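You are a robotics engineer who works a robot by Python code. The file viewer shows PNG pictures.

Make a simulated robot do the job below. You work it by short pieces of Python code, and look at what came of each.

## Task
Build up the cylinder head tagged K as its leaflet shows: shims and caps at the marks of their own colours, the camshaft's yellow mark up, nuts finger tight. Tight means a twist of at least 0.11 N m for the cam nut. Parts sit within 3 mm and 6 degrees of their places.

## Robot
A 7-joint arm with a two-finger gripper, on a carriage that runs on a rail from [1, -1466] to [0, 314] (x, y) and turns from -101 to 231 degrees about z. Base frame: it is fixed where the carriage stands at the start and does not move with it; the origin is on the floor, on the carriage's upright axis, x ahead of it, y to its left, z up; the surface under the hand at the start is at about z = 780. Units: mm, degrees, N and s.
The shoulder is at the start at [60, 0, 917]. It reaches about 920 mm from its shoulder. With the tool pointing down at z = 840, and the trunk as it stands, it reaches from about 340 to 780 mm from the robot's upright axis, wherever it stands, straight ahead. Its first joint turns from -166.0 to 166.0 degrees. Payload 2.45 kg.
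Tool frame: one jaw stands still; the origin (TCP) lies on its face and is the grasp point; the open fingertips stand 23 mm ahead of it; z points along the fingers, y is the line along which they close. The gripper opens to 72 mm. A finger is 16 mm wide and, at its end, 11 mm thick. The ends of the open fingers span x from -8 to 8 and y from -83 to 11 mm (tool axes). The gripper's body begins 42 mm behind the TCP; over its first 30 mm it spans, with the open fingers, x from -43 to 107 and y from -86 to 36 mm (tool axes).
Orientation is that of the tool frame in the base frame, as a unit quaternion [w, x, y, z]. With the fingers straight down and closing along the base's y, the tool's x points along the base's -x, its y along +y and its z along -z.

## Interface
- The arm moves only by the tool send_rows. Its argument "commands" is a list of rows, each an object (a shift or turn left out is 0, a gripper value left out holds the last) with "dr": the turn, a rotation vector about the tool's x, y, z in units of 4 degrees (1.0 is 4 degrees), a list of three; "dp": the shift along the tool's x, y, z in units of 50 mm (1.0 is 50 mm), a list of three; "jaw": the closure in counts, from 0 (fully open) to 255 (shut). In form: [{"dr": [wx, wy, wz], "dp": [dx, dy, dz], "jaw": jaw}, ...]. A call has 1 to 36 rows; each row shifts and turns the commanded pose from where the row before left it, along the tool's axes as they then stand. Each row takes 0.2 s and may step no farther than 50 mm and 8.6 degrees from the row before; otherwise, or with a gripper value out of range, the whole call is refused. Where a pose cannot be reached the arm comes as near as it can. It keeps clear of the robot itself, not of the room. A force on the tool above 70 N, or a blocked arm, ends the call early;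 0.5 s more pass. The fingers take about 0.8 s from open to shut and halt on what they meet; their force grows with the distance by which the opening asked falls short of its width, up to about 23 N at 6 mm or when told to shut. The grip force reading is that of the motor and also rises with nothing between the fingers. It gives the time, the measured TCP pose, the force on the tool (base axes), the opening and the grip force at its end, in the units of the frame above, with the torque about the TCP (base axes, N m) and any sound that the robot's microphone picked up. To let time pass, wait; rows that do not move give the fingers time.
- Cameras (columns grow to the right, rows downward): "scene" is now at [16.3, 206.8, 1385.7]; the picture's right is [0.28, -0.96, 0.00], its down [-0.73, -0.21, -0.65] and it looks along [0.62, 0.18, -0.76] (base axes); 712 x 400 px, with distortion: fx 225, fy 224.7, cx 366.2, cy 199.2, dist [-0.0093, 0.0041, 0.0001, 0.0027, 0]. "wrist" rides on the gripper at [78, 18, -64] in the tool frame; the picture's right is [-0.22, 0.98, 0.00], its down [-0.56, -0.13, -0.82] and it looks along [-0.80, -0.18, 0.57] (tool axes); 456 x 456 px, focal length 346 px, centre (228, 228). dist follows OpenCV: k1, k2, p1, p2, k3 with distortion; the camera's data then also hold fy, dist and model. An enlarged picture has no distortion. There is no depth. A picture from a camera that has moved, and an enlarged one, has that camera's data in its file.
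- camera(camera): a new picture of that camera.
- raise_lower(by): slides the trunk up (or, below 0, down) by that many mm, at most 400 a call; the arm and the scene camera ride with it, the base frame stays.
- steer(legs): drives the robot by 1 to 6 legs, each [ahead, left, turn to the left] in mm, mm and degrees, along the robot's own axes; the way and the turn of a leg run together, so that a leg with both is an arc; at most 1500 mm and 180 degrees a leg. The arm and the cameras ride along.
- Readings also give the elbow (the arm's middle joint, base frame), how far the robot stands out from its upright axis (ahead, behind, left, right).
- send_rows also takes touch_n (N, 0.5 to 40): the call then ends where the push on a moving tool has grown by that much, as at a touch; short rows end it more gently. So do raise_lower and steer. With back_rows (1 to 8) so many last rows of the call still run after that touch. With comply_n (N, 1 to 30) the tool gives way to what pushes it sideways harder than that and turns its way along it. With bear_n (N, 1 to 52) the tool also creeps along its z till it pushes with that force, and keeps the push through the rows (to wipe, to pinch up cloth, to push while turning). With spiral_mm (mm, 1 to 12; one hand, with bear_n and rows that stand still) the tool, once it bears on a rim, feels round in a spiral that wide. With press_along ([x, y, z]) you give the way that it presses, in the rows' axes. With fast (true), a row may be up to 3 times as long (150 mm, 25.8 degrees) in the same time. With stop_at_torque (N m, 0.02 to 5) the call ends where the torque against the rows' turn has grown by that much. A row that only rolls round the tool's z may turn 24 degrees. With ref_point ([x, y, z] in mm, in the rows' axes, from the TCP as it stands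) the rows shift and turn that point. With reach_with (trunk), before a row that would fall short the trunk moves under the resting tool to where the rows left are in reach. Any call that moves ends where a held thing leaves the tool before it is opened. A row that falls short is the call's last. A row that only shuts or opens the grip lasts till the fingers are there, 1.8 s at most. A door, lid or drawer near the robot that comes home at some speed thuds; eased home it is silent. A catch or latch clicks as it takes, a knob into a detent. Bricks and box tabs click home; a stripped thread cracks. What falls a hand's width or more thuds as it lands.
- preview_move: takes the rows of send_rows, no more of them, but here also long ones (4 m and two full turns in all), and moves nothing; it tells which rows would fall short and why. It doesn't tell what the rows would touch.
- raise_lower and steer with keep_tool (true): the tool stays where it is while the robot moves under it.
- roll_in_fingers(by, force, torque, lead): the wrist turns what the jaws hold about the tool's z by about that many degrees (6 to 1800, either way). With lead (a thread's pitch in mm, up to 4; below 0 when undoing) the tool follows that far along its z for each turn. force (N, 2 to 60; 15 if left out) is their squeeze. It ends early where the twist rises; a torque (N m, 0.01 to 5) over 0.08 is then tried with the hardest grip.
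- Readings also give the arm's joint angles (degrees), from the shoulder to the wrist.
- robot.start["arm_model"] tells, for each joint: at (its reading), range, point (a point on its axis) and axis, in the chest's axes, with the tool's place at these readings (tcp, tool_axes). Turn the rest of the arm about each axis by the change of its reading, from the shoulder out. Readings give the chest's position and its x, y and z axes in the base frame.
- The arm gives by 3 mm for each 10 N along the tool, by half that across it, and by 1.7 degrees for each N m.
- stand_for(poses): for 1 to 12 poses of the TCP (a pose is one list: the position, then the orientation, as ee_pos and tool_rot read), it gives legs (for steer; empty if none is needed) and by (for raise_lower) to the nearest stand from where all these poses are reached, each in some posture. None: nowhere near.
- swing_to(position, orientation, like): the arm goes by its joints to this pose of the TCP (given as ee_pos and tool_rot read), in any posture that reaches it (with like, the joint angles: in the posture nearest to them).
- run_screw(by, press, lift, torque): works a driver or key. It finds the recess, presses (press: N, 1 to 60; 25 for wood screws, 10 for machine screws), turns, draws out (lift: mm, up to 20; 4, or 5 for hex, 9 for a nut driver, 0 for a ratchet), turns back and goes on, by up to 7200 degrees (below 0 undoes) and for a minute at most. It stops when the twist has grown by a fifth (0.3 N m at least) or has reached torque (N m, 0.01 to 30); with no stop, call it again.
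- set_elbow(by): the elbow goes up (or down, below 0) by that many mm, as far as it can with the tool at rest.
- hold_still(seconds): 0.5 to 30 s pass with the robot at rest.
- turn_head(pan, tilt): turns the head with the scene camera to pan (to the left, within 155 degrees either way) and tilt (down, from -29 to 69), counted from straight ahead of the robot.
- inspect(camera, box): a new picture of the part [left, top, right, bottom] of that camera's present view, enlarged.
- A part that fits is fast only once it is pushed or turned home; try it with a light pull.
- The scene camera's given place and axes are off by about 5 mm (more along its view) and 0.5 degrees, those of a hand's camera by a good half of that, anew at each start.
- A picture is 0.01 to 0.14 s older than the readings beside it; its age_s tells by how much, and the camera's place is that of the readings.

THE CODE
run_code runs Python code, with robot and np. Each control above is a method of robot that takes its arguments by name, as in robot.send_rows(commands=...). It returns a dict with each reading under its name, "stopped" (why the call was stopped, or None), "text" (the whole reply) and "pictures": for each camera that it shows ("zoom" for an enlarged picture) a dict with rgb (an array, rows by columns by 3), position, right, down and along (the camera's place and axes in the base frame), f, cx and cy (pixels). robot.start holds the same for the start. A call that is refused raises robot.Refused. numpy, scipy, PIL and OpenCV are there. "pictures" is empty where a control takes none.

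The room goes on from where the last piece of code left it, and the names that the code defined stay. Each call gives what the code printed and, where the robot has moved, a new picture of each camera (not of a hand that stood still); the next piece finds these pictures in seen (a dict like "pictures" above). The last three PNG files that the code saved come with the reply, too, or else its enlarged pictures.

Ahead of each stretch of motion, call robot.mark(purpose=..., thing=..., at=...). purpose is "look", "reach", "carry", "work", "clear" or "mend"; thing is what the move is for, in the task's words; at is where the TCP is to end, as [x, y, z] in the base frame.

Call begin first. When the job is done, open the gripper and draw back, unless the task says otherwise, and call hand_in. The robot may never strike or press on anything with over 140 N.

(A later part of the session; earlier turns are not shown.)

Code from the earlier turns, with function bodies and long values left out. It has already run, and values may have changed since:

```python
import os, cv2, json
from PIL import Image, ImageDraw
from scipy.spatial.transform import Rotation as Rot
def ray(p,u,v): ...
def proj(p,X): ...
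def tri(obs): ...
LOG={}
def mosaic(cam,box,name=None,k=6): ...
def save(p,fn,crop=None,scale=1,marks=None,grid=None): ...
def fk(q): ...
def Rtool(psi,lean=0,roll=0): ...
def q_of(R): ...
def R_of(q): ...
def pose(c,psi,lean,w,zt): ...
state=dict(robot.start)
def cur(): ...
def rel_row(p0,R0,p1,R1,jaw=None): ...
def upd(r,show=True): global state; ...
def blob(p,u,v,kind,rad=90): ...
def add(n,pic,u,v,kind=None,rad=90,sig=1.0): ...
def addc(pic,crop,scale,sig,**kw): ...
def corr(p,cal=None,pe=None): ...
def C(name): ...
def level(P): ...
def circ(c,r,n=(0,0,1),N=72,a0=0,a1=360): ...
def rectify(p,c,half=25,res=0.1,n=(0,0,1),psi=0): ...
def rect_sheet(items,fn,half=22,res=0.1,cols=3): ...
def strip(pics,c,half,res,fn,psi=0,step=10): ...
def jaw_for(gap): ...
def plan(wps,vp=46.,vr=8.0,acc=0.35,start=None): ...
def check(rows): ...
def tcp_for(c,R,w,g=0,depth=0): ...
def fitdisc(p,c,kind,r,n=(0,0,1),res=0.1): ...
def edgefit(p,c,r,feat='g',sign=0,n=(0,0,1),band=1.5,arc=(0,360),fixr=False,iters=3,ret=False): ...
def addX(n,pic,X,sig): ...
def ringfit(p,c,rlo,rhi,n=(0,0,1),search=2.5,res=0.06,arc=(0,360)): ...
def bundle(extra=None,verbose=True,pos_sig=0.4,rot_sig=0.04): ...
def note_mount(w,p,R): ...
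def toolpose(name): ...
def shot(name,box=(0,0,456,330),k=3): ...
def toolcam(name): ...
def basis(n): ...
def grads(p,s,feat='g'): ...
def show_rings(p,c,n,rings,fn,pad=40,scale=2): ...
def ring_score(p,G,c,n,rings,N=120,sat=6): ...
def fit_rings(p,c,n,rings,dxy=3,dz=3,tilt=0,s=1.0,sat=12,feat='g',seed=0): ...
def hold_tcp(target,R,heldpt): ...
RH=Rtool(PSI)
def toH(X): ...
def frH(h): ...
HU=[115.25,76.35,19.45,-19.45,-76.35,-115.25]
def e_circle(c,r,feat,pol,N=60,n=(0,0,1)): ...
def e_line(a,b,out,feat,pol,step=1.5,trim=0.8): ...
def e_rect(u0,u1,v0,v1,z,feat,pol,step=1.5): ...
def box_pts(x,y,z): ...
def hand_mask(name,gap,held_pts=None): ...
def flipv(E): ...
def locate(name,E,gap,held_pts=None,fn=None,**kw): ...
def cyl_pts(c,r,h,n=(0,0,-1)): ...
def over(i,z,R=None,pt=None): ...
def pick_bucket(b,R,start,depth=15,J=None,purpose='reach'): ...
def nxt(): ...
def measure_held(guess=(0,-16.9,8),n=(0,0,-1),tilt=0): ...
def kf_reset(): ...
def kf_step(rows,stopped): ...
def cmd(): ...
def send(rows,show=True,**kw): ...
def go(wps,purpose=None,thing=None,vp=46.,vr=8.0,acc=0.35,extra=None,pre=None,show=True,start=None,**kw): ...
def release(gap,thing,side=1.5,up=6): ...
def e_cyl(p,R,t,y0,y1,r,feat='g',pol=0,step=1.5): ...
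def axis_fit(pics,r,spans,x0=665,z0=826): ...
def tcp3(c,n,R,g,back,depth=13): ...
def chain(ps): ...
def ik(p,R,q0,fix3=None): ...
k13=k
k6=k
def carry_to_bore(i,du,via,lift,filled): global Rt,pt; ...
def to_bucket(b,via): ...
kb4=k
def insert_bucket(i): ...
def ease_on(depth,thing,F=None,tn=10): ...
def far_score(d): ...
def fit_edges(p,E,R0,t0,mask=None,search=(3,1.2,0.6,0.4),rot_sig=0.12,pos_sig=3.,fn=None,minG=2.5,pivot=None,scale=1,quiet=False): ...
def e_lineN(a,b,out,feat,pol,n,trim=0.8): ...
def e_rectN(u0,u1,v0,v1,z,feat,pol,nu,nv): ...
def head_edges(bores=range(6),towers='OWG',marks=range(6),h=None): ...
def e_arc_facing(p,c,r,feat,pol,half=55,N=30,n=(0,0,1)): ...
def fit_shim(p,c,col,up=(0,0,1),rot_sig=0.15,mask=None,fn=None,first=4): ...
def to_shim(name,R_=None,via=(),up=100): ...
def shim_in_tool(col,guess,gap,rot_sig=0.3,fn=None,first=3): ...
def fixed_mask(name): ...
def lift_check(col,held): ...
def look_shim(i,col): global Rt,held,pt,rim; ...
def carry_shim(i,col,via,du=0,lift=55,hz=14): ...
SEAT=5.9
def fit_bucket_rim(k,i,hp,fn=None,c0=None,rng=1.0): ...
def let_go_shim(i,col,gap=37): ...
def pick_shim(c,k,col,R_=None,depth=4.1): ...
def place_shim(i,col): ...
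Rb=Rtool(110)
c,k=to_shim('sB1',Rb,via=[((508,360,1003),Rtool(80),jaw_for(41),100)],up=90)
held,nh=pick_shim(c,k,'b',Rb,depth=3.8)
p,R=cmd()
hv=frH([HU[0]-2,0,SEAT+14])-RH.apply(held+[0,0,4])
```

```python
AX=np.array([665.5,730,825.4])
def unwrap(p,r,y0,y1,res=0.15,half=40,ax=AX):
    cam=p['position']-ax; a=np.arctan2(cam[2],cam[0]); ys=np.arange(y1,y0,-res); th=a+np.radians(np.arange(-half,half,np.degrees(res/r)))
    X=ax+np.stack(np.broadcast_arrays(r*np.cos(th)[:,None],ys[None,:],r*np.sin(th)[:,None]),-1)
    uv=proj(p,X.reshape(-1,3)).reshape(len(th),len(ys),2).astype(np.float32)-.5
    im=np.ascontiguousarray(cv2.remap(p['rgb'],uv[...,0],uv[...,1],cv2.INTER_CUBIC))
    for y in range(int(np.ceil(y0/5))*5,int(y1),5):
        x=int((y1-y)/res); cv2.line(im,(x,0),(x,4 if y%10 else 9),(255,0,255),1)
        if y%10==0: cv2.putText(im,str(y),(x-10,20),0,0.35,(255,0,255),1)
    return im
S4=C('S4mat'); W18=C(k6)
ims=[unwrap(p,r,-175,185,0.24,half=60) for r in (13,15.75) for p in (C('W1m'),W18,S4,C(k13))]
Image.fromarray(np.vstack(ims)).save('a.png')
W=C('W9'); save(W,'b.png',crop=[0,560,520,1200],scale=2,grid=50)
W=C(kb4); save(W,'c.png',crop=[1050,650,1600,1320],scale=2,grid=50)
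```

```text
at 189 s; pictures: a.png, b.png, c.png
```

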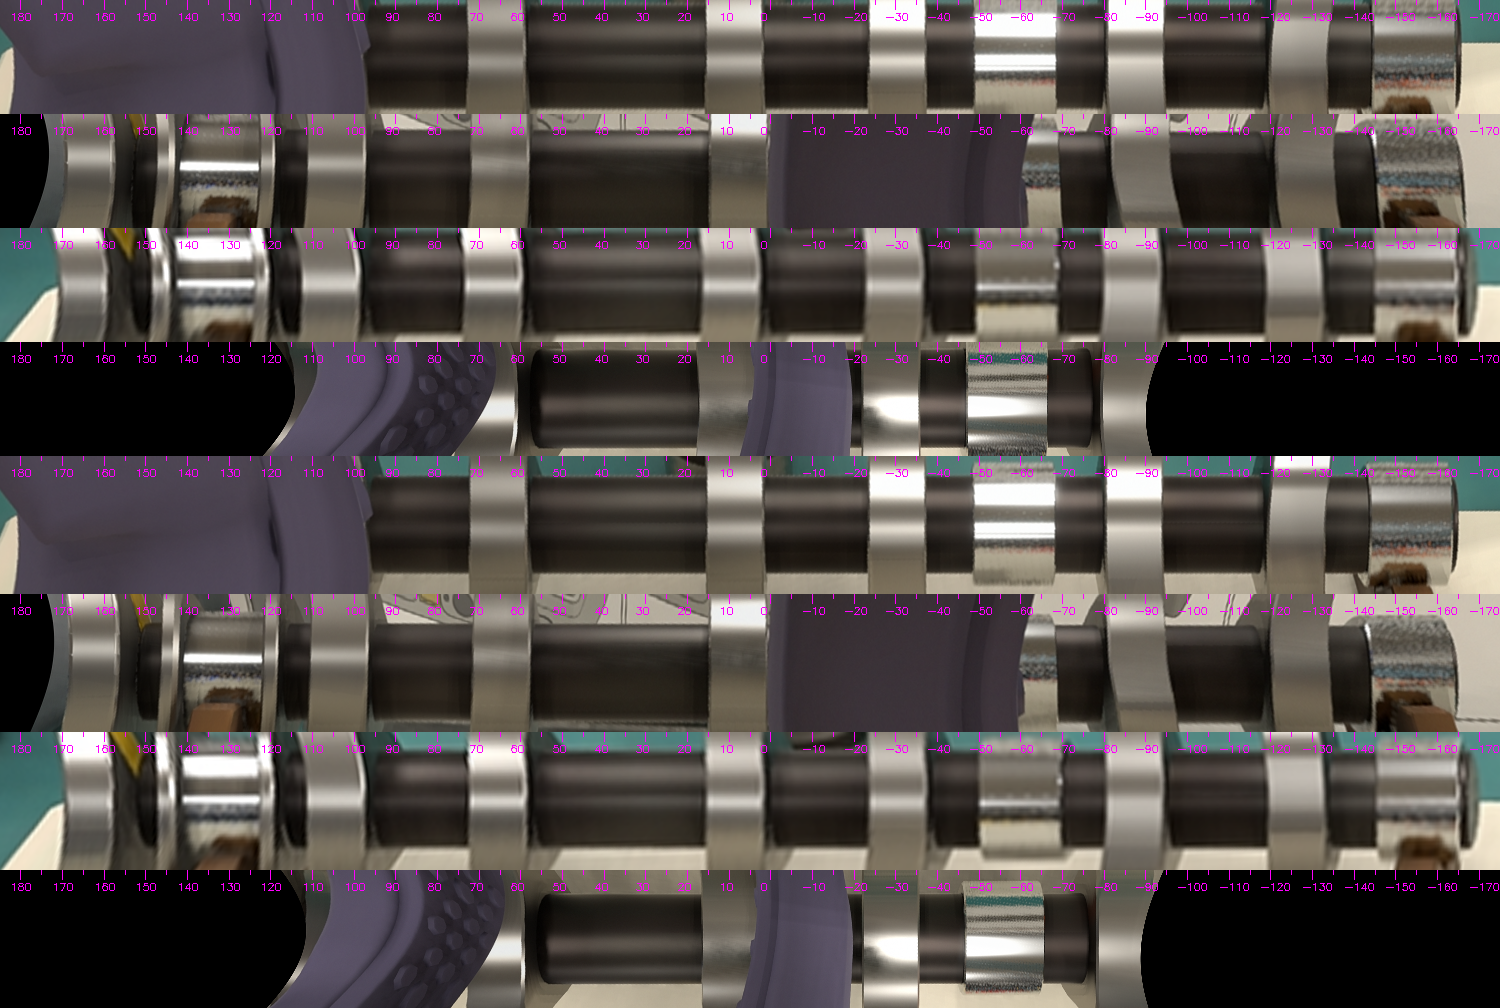

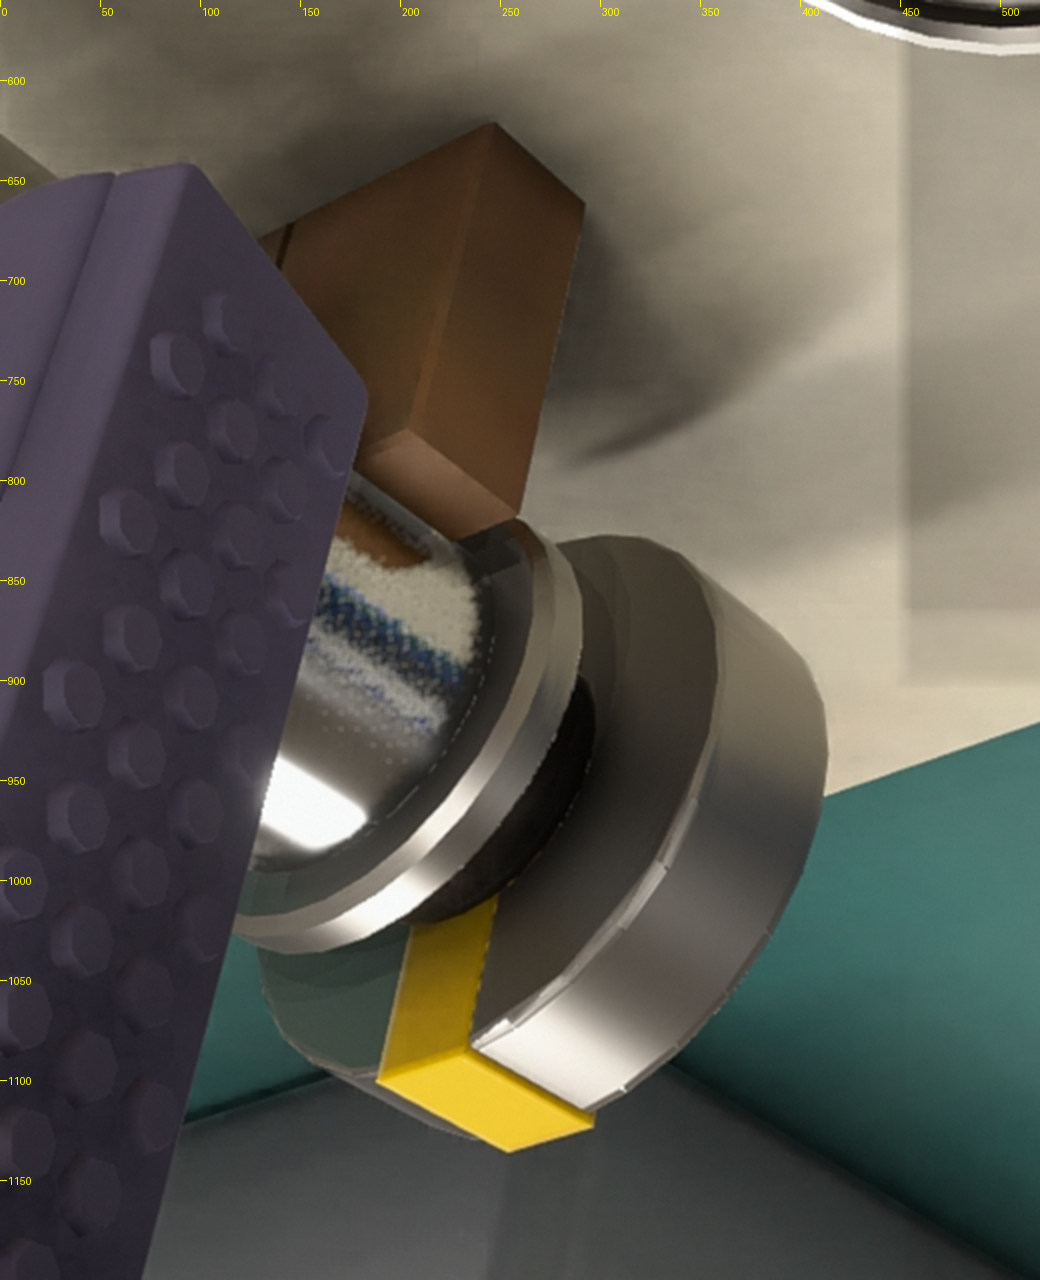

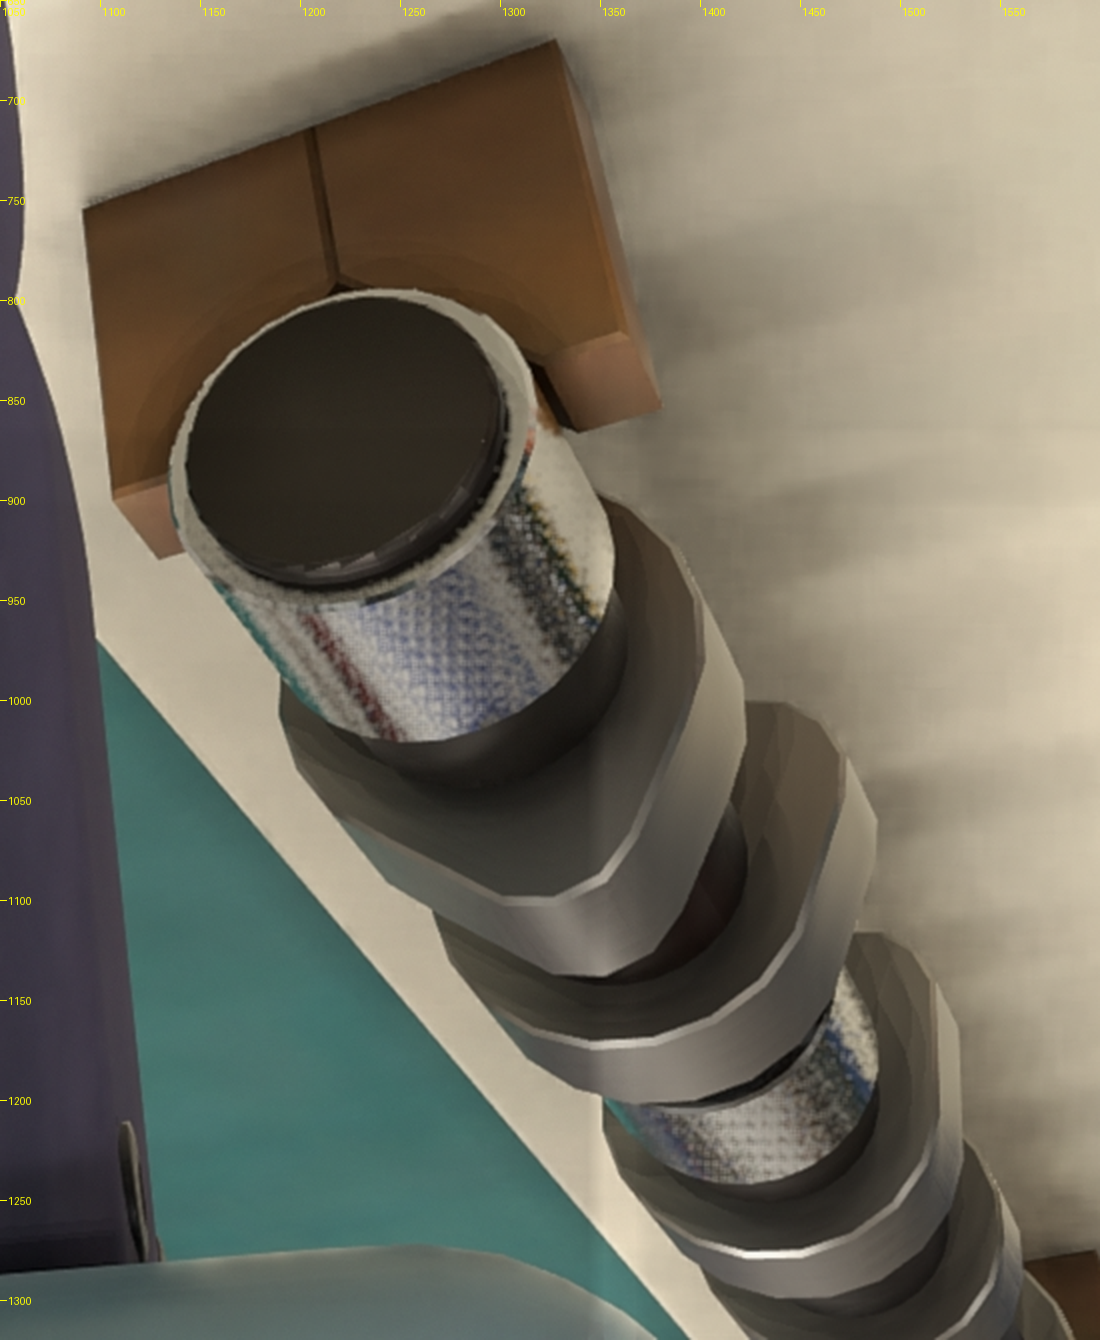

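```python
def ony(p,u,v,y):
    o,d=ray(p,u,v); return o+d*(y-o[1])/d[1]
W=C('W9')
P4=[ony(W,u/2,560+v/2,887) for u,v in [(412,927),(497,897),(383,1078),(468,1047)]]; print(np.array(P4)-AX)
a=(P4[2]+P4[3])/2-(P4[0]+P4[1])/2; print('strip angle from up, toward +x',np.degrees(np.arctan2(a[0],a[2])), 'top edge slope',np.degrees(np.arctan2((P4[2]-P4[3])[2],(P4[2]-P4[3])[0])))
def endview(p,y,half=28,res=0.08,ax=AX):
    g=np.arange(-half,half,res)+res/2; Xx,Zz=np.meshgrid(g,-g); X=np.stack([ax[0]+Xx,np.full_like(Xx,y),ax[2]+Zz],-1)
    uv=proj(p,X.reshape(-1,3)).reshape(len(g),len(g),2).astype(np.float32)-.5; im=np.ascontiguousarray(cv2.remap(p['rgb'],uv[...,0],uv[...,1],cv2.INTER_CUBIC)); m=len(g)//2
    for r in (10.75,15.75,22):
        for t in np.radians(np.arange(0,360,10)): cv2.circle(im,(int(m+r/res*np.cos(t)),int(m+r/res*np.sin(t))),1,(255,0,255),-1)
    cv2.drawMarker(im,(m,m),(255,0,255),cv2.MARKER_CROSS,14); return im
Image.fromarray(np.vstack([np.hstack([endview(C('W9'),887),endview(C('W2'),887)]),np.hstack([endview(C(kb4),731.5),endview(C('W4'),731.5)])])).save('a.png')
# silhouettes of lobe 4 from all sides
for k_ in ('W1m',k6,k13,'W14','W15','S4mat','W2','W40','W44'):
    if k_ not in LOG: continue
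    p=C(k_); cam=p['position']-AX; a=np.arctan2(cam[2],cam[0]); print(k_,'view angle',round(np.degrees(a)),'cam y',round(cam[1]))
```

```text
[[  6.09 157.     7.59]
 [ -1.95 157.     7.58]
 [  5.71 157.    19.52]
 [ -2.02 157.    19.24]]
strip angle from up, toward +x -1.1098428594069625 top edge slope 2.0930154887177412
W1m view angle 137 cam y -21
W18 view angle 170 cam y 20
W13 view angle 53 cam y -26
W14 view angle 37 cam y -22
W15 view angle 50 cam y -22
S4mat view angle 142 cam y -288
W2 view angle 139 cam y -36
W40 view angle 155 cam y -85
W44 view angle 156 cam y -22
at 189 s; pictures: a.png
```

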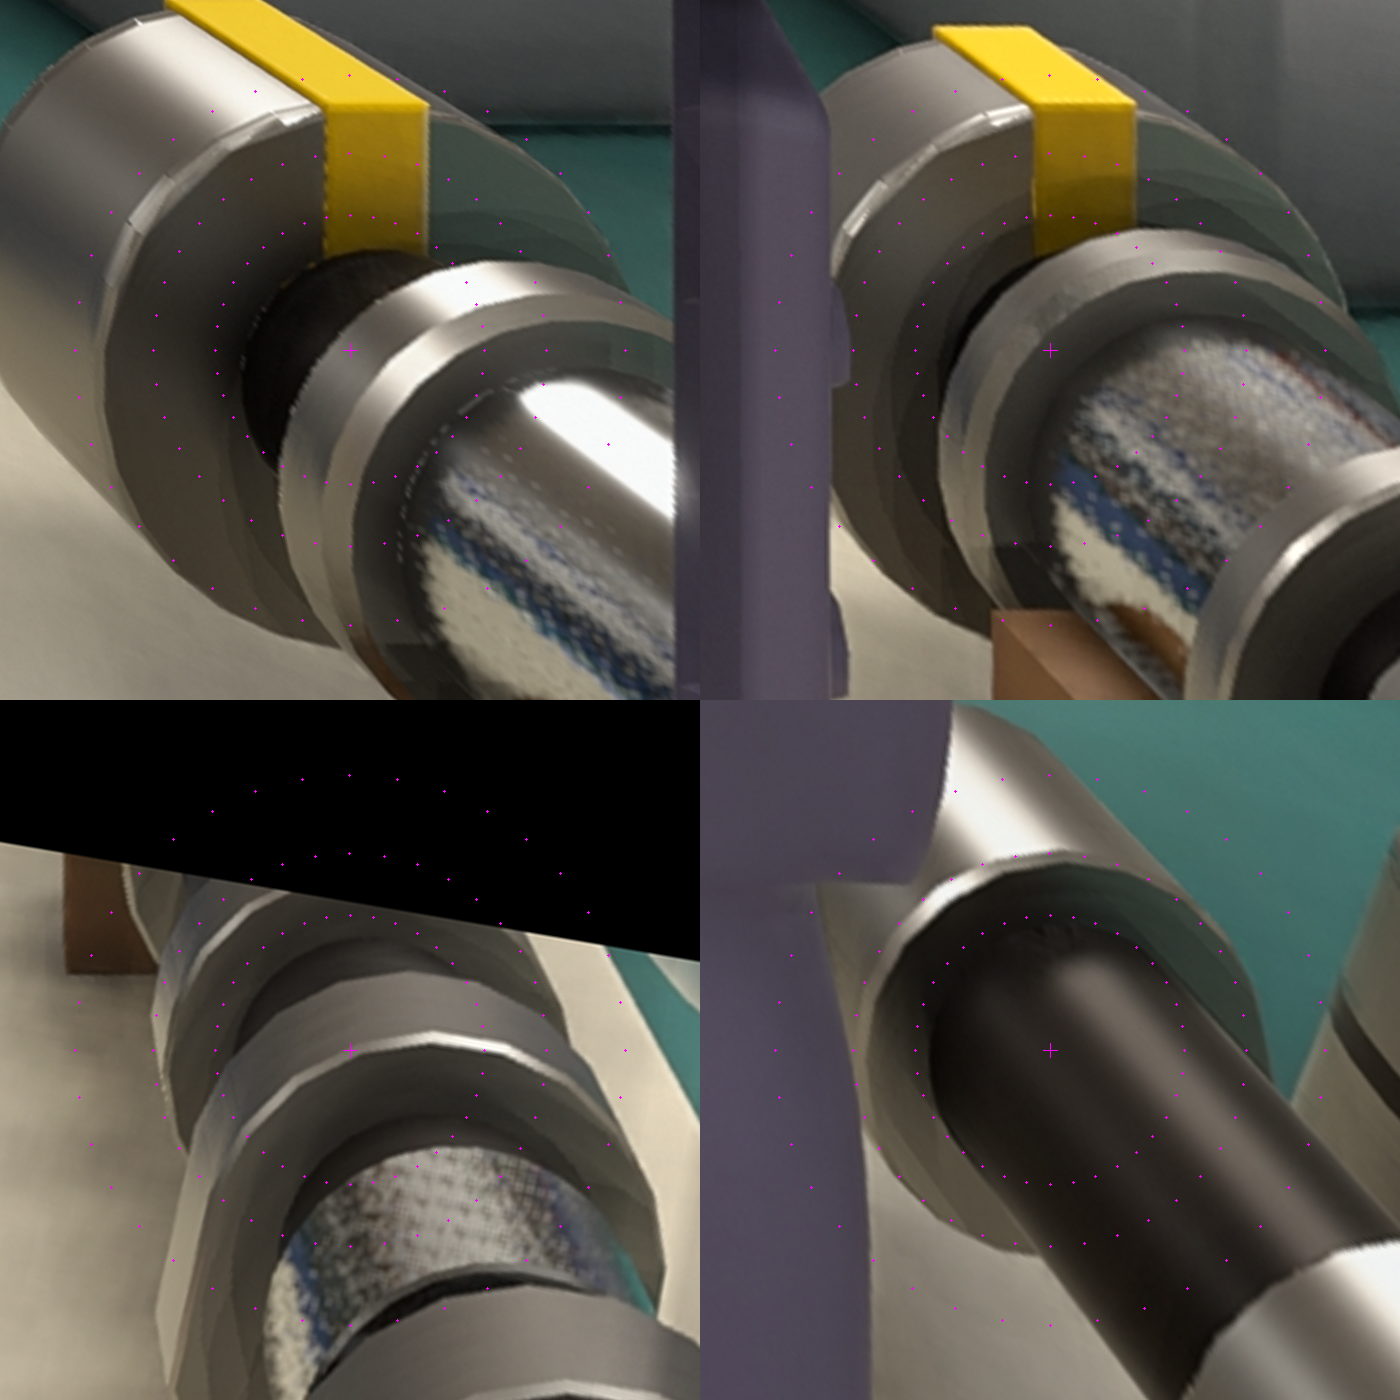

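```python
Wk=C(kb4)
Image.fromarray(np.hstack([endview(Wk,596.8,30,.1),endview(Wk,635.7,30,.1),endview(Wk,692.6,30,.1)])).save('a.png')
def sideview(p,y0,y1,res=0.08,half=28):
    cam=p['position']-AX; a=np.arctan2(cam[2],cam[0]); nr=np.array([-np.sin(a),0,np.cos(a)]); ys=np.arange(y1,y0,-res); ss=np.arange(half,-half,-res)
    X=AX+ys[None,:,None]*np.array([0,1,0])+ss[:,None,None]*nr
    uv=proj(p,X.reshape(-1,3)).reshape(len(ss),len(ys),2).astype(np.float32)-.5; im=np.ascontiguousarray(cv2.remap(p['rgb'],uv[...,0],uv[...,1],cv2.INTER_CUBIC))
    for s_ in range(-26,27,2): y=int((half-s_)/res); cv2.line(im,(0,y),(10,y),(255,0,255),1); cv2.putText(im,str(s_),(12,y+4),0,0.35,(255,0,255),1)
    cv2.putText(im,'up=%d'%(np.degrees(a)+90),(60,14),0,0.5,(255,0,255),1); return im
Image.fromarray(np.hstack([sideview(C(k_),-2,32) for k_ in (k13,'W14',k6,'W1m')])).save('b.png')
```

```text
at 189 s; pictures: a.png, b.png
```

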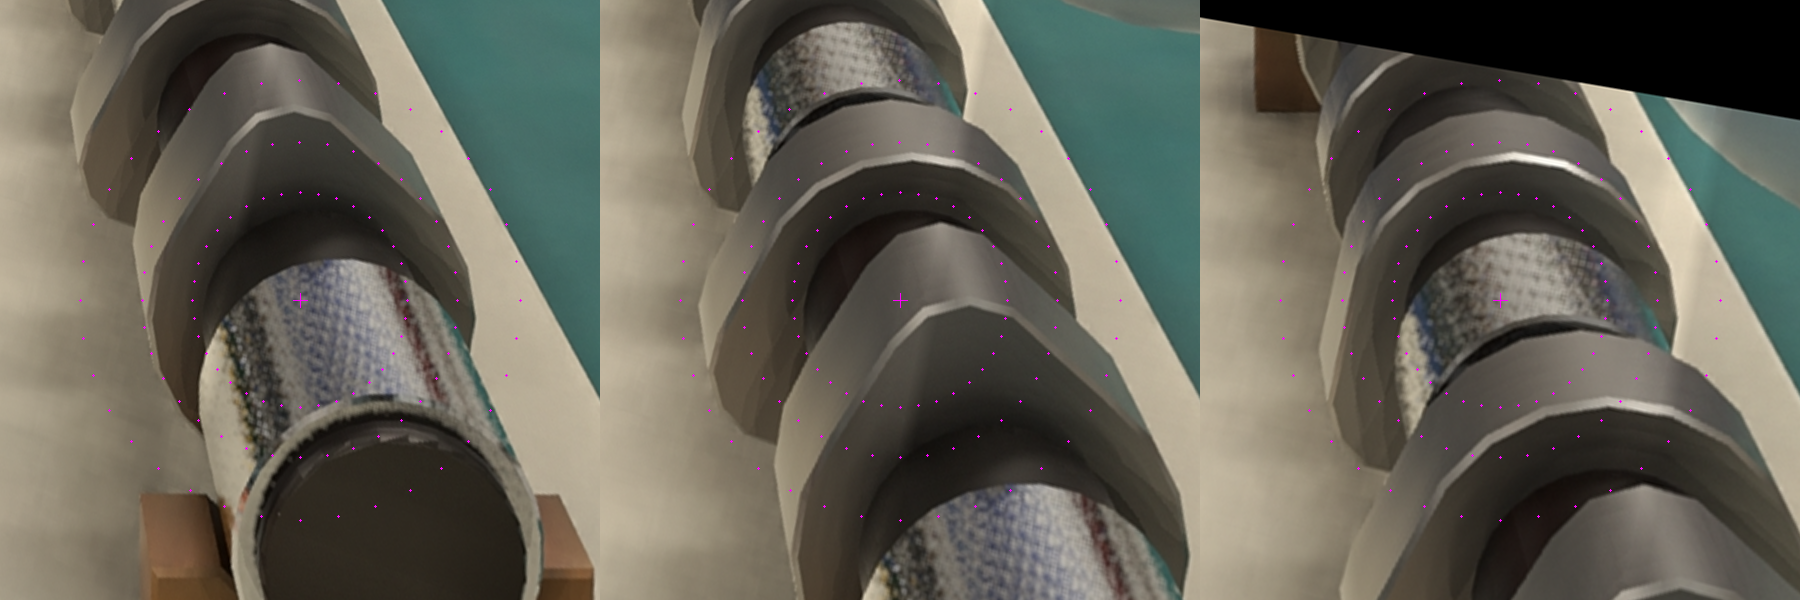

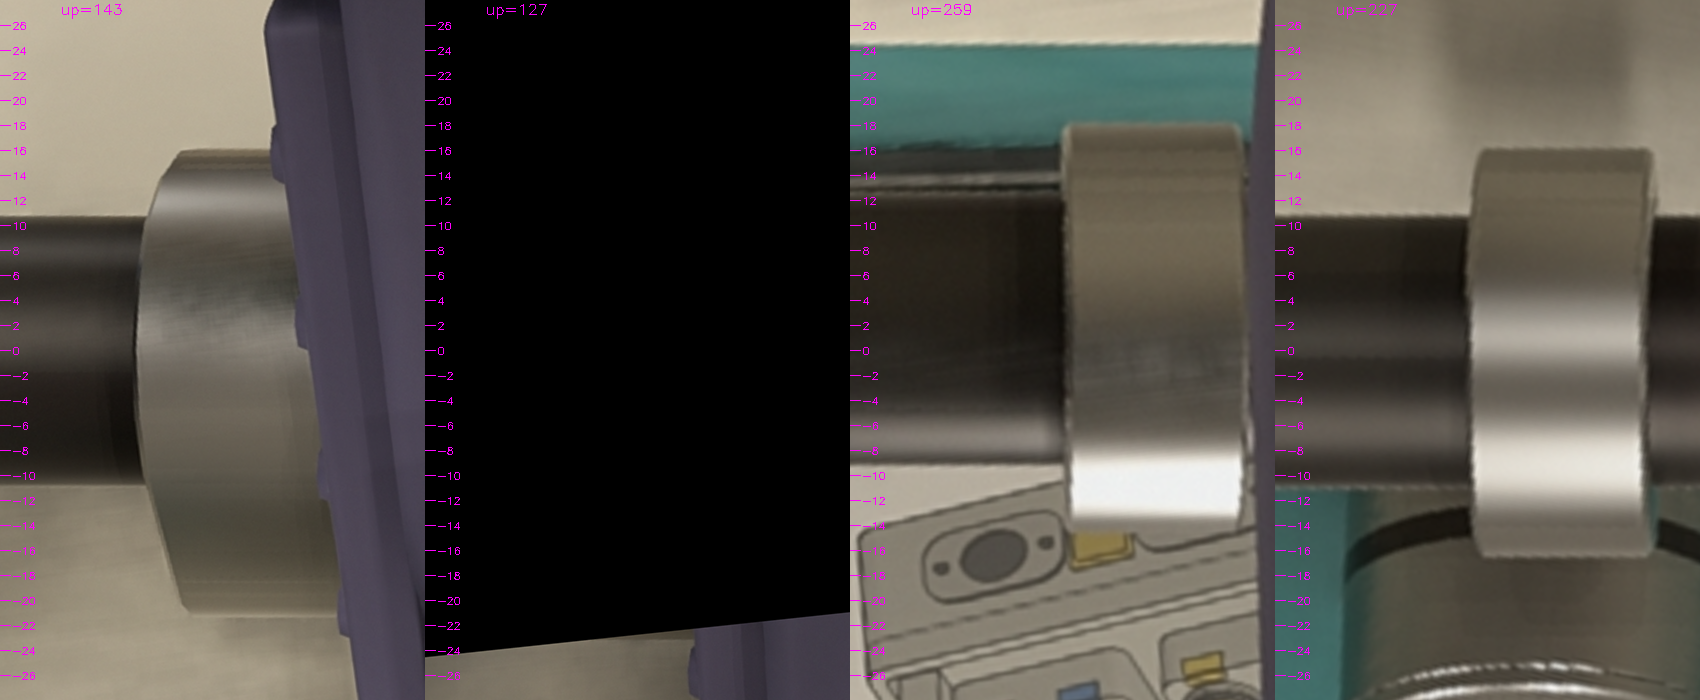

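```python
ROLL=11.5; RC=Rtool(90,0,ROLL); print(RC.as_matrix())
G4=np.array([665.5,738.5,825.4])
def tcp_cam(c,R,g,back): return np.array(c)+R.apply([0,16.2+g,-11-back])
p,R=cmd(); J=jaw_for(48); hov=tcp_cam(G4,RC,4,48)
go([(p+[0,0,90],R,J,35),((590,450,1000),Rtool(80,0,4),J,100),(hov+[-12,-15,65],RC,J,60),(hov,RC,J)],'reach','camshaft')
k=nxt(); kc=k; w=shot(k,(0,0,456,330),k=4); save(w,'a.png',scale=0.8,grid=100)
s=mosaic('scene',[410,165,520,245],'S10'); save(s,'b.png',scale=1.6)
```

```text
[[-0.   -0.98  0.2 ]
 [-1.    0.   -0.  ]
 [-0.   -0.2  -0.98]]
t 192.5 tcp [634.2, 739.8, 878.6] q [-0.071, 0.705, -0.702, 0.07] F [-0.8, -0.2, -0.4] T [0.0, 0.0, 0.01] gap 48.3 grip 0.1 stop None j [2.8, 62.7, 20.8, 57.3, -48.5, 65.3, -55.9]
    ["joints allow a turn about the tool's z of: [280.0, -120.0]"]
   rows 17 err [ 0.26  1.3  -0.59] rot err [0.06 0.05 0.25]
at 193 s; pictures: scene, wrist, a.png, b.png
```

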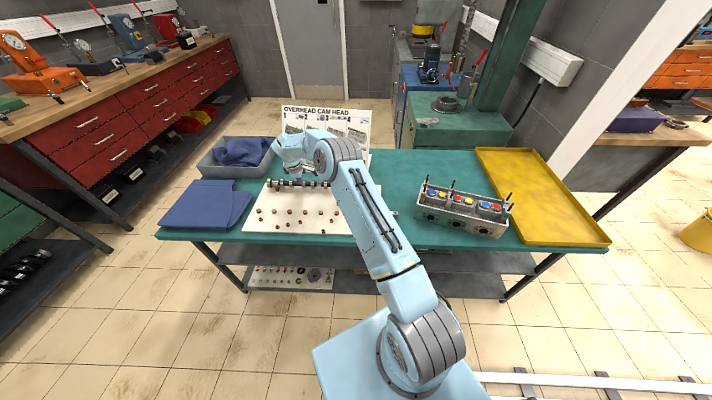

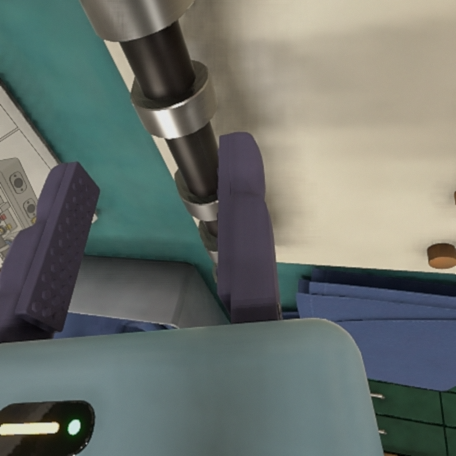

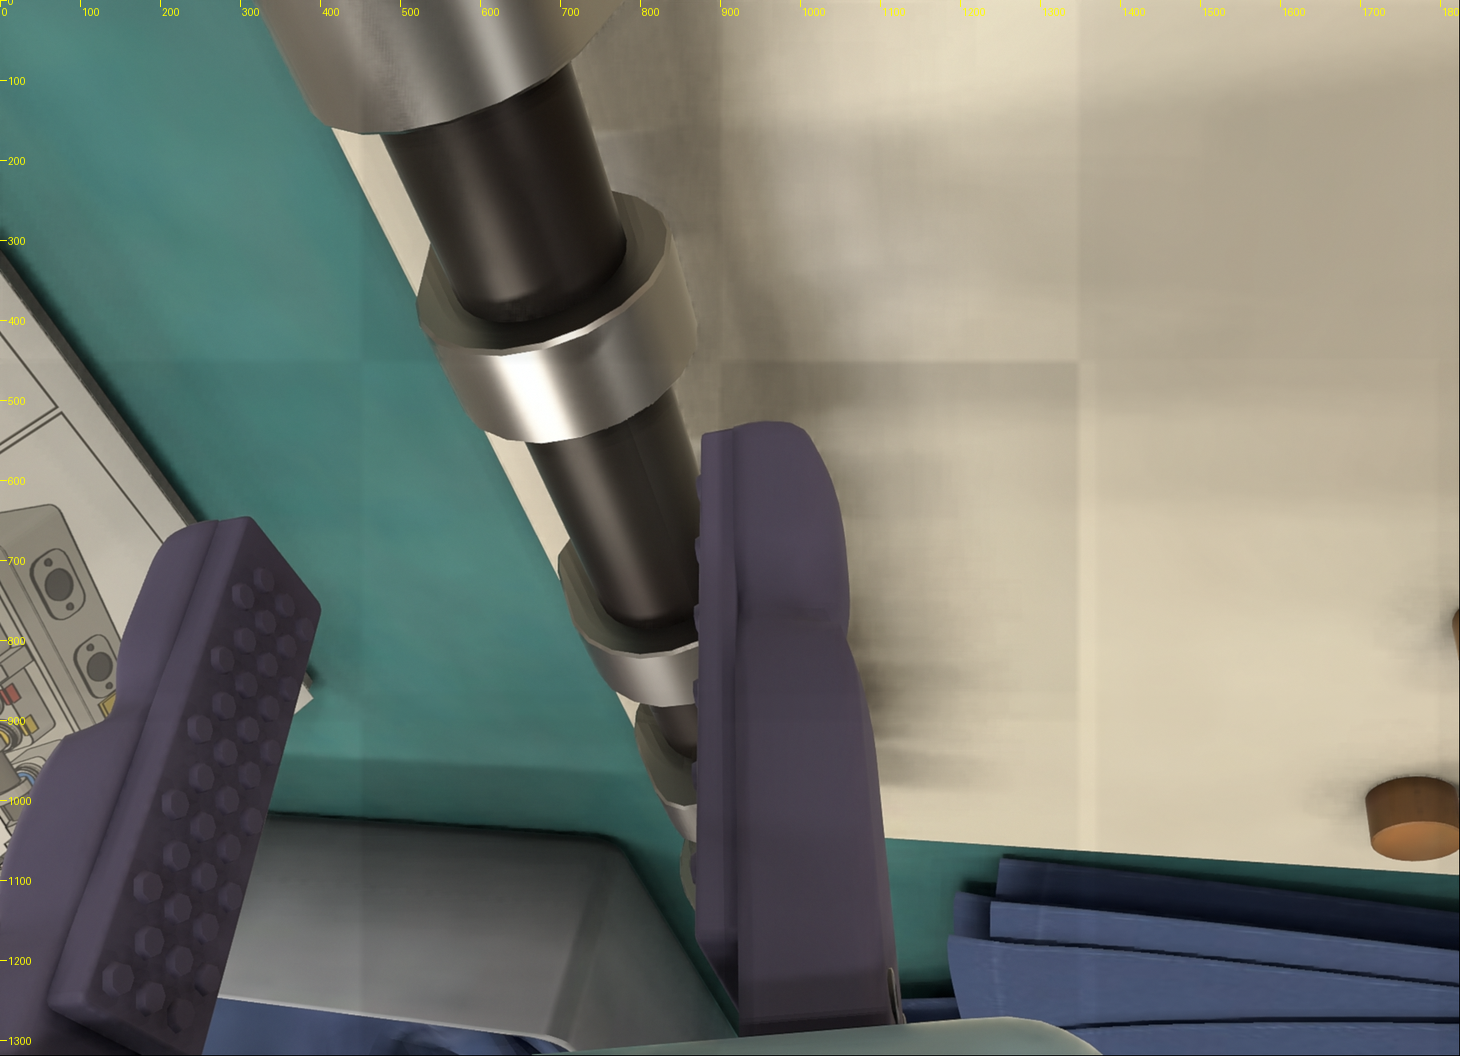

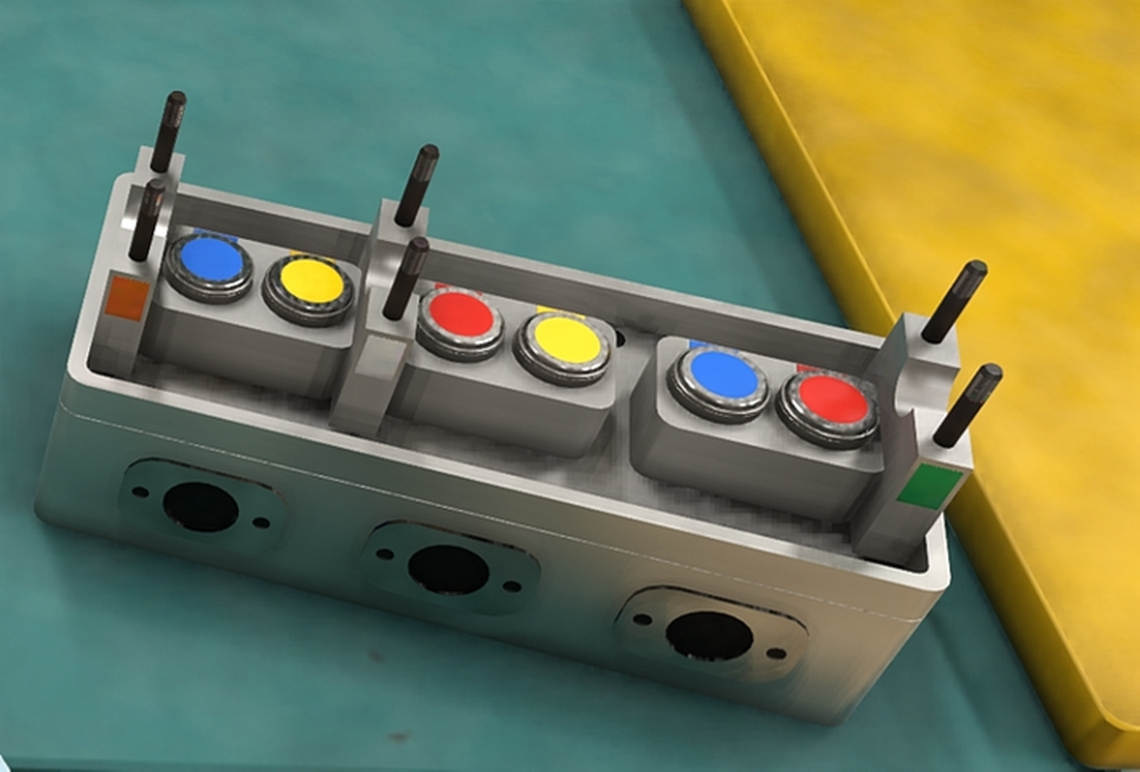

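```python
def e_arc_y(y,r,a0,a1,N=24,out=1):
    t=np.radians(np.linspace(a0,a1,N)); return [(np.array([r*np.cos(a),y,r*np.sin(a)]),np.array([-np.sin(a),0,np.cos(a)]),np.array([0,out,0.]),'g',0) for a in t]
def cam_edges(p,R,t):
    E=[]
    for y0,y1 in ((-4,10),(36,66),(92,106)): E+=e_cyl(p,R,t,y0,y1,10.72,'g',0,1.0)
    for yc in (-19.45,19.45,76.35):
        E+=e_arc_y(yc+6.4,16.1,55,150)+e_arc_y(yc-6.4,16.1,55,150)+e_arc_y(yc-7,15.5,55,150)
    return E
def fit_cam(p,R,t,mask,rot_sig,fn=None,first=2.5,scale=0.8):
    for srch in ((first,1.0),(0.5,0.35,0.3)):
        R,t=fit_edges(p,cam_edges(p,R,t),R,t,mask,search=srch,rot_sig=rot_sig,pivot=t+R.apply([0,19.45,0]),fn=fn,scale=scale,minG=1.5,quiet=srch[0]==first)
    return R,t
Rc,tc_=fit_cam(C(kc),Rot.identity(),np.array([665.5,719,825.4]),hand_mask(kc,48),0.12,'a.png',scale=1)
print(tc_,np.degrees(Rc.as_rotvec()))
```

```text
fit: shift [ 0.12  0.04 -0.09] +- [0.09 0.12 0.14] rot [-0.01 -0.   -0.05] n 196 inl 170
[666.08 720.63 823.75] [-0.02  0.   -0.09]
at 193 s; pictures: a.png
```

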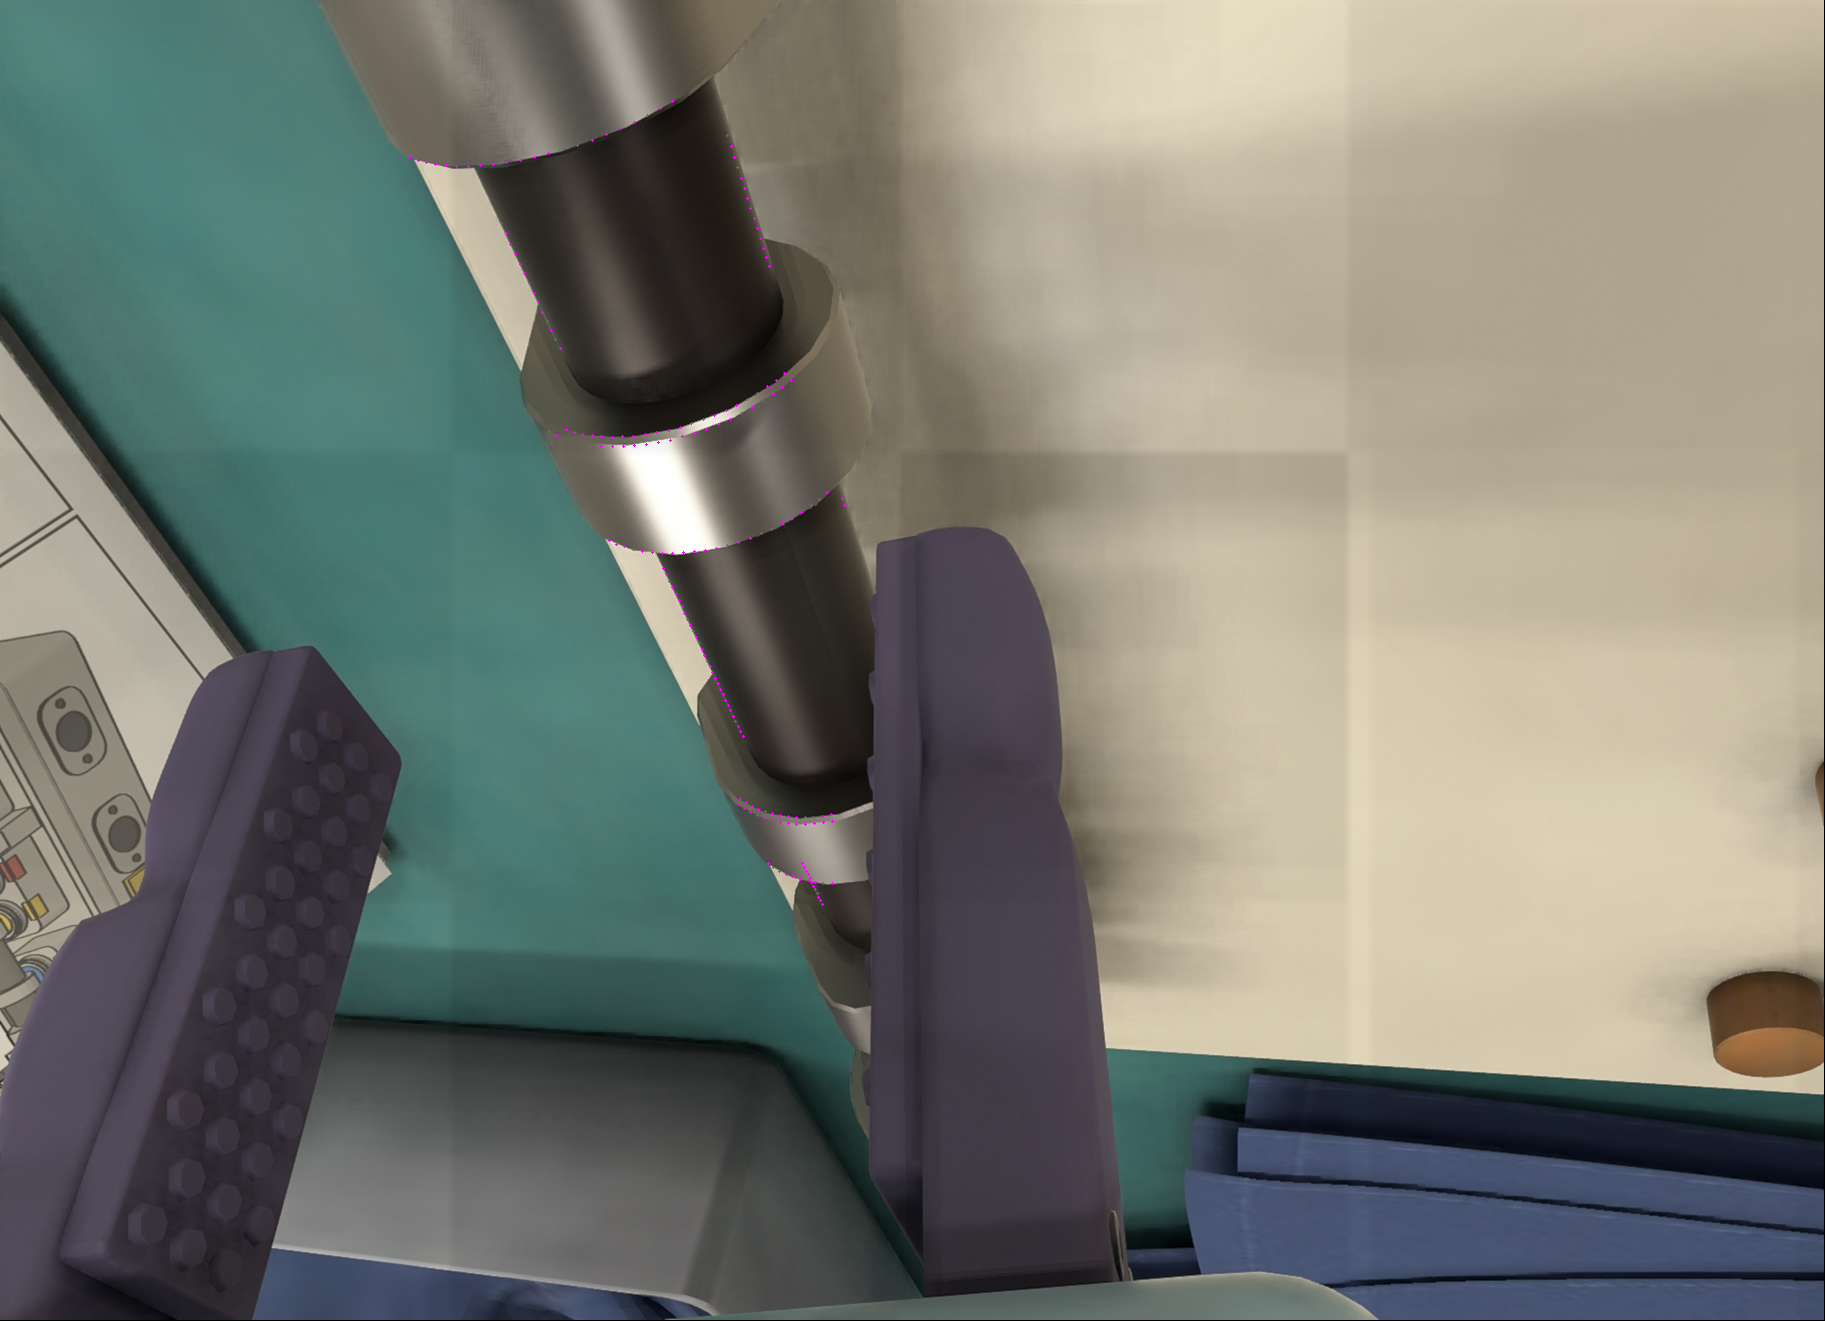

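```python
g4=tc_+Rc.apply([0,19.45+0.5,0]); J=jaw_for(48)
r=go([(tcp_cam(g4,RC,3,8),RC,J,6),(tcp_cam(g4,RC,0.1,0),RC,J)],'reach','camshaft',start=toolpose(kc),vp=20,acc=0.45,extra=[{'jaw':255},{'jaw':255}])
def cam_in_tool(R0,t0,rot_sig,fn=None):
    k=nxt(); shot(k,(40,0,300,330),k=4)
    R,t=fit_cam(toolcam(k),R0,t0,hand_mask(k,32),rot_sig,fn)
    print(k,'lobe4 in tool',t+R.apply([0,19.45,0]),'axis',np.degrees(np.arcsin(R.apply([0,1,0])[1:]))); return R,t,k
Rh,th,k1=cam_in_tool(RC.inv(),np.array([19.95,-15.8,11]),0.4)
F0=np.array(state['force']);T0=np.array(state['wrist_torque'])
p,R=cmd()
go([(p+[0,0,16],R,255)],'carry','camshaft',vp=6,acc=0.5,extra=[{'jaw':255}]*3)
Rh2,th2,k2=cam_in_tool(Rh,th,1.0,'a.png')
s=mosaic('scene',[250,150,370,216],'S11'); save(s,'b.png',scale=2)
```

```text
t 194.8 tcp [645.6, 737.7, 834.1] q [0.07, -0.703, 0.704, -0.07] F [-3.0, -0.7, 1.5] T [0.06, -0.04, 0.01] gap 32.4 grip 23.1 stop None j [2.6, 68.0, 20.0, 53.5, -48.3, 63.2, -55.7]
    ['mean force: [-3.07, -0.5, 0.71]', "joints allow a turn about the tool's z of: [280.0, -120.0]"]
   rows 7 err [-2.34 -2.88  2.82] rot err [ 0.01  0.14 -0.08]
   fit: shift [ 0.12 -0.   -0.06] +- [0.14 0.05 0.1 ] rot [0.   0.12 0.05] n 178 inl 165
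W57 lobe4 in tool [  0.15 -16.13  13.16] axis [-0.28  0.31]
t 197.2 tcp [647.7, 739.3, 850.5] q [0.071, -0.703, 0.704, -0.07] F [0.3, -0.1, -13.6] T [0.03, 0.27, 0.0] gap 32.4 grip 22.7 stop None j [2.6, 66.4, 20.0, 53.9, -48.1, 64.3, -56.4]
    ['mean force: [-0.06, -0.15, -13.33]', "joints allow a turn about the tool's z of: [280.0, -120.0]"]
   rows 8 err [1.02 0.78 1.64] rot err [0.09 0.14 0.08]
   fit: shift [-0.08 -0.05  0.04] +- [0.15 0.06 0.11] rot [ 0.01 -0.04 -0.07] n 176 inl 155
W58 lobe4 in tool [  0.16 -16.13  13.16] axis [-0.29  0.29]
at 197 s; pictures: scene, wrist, a.png, b.png
```

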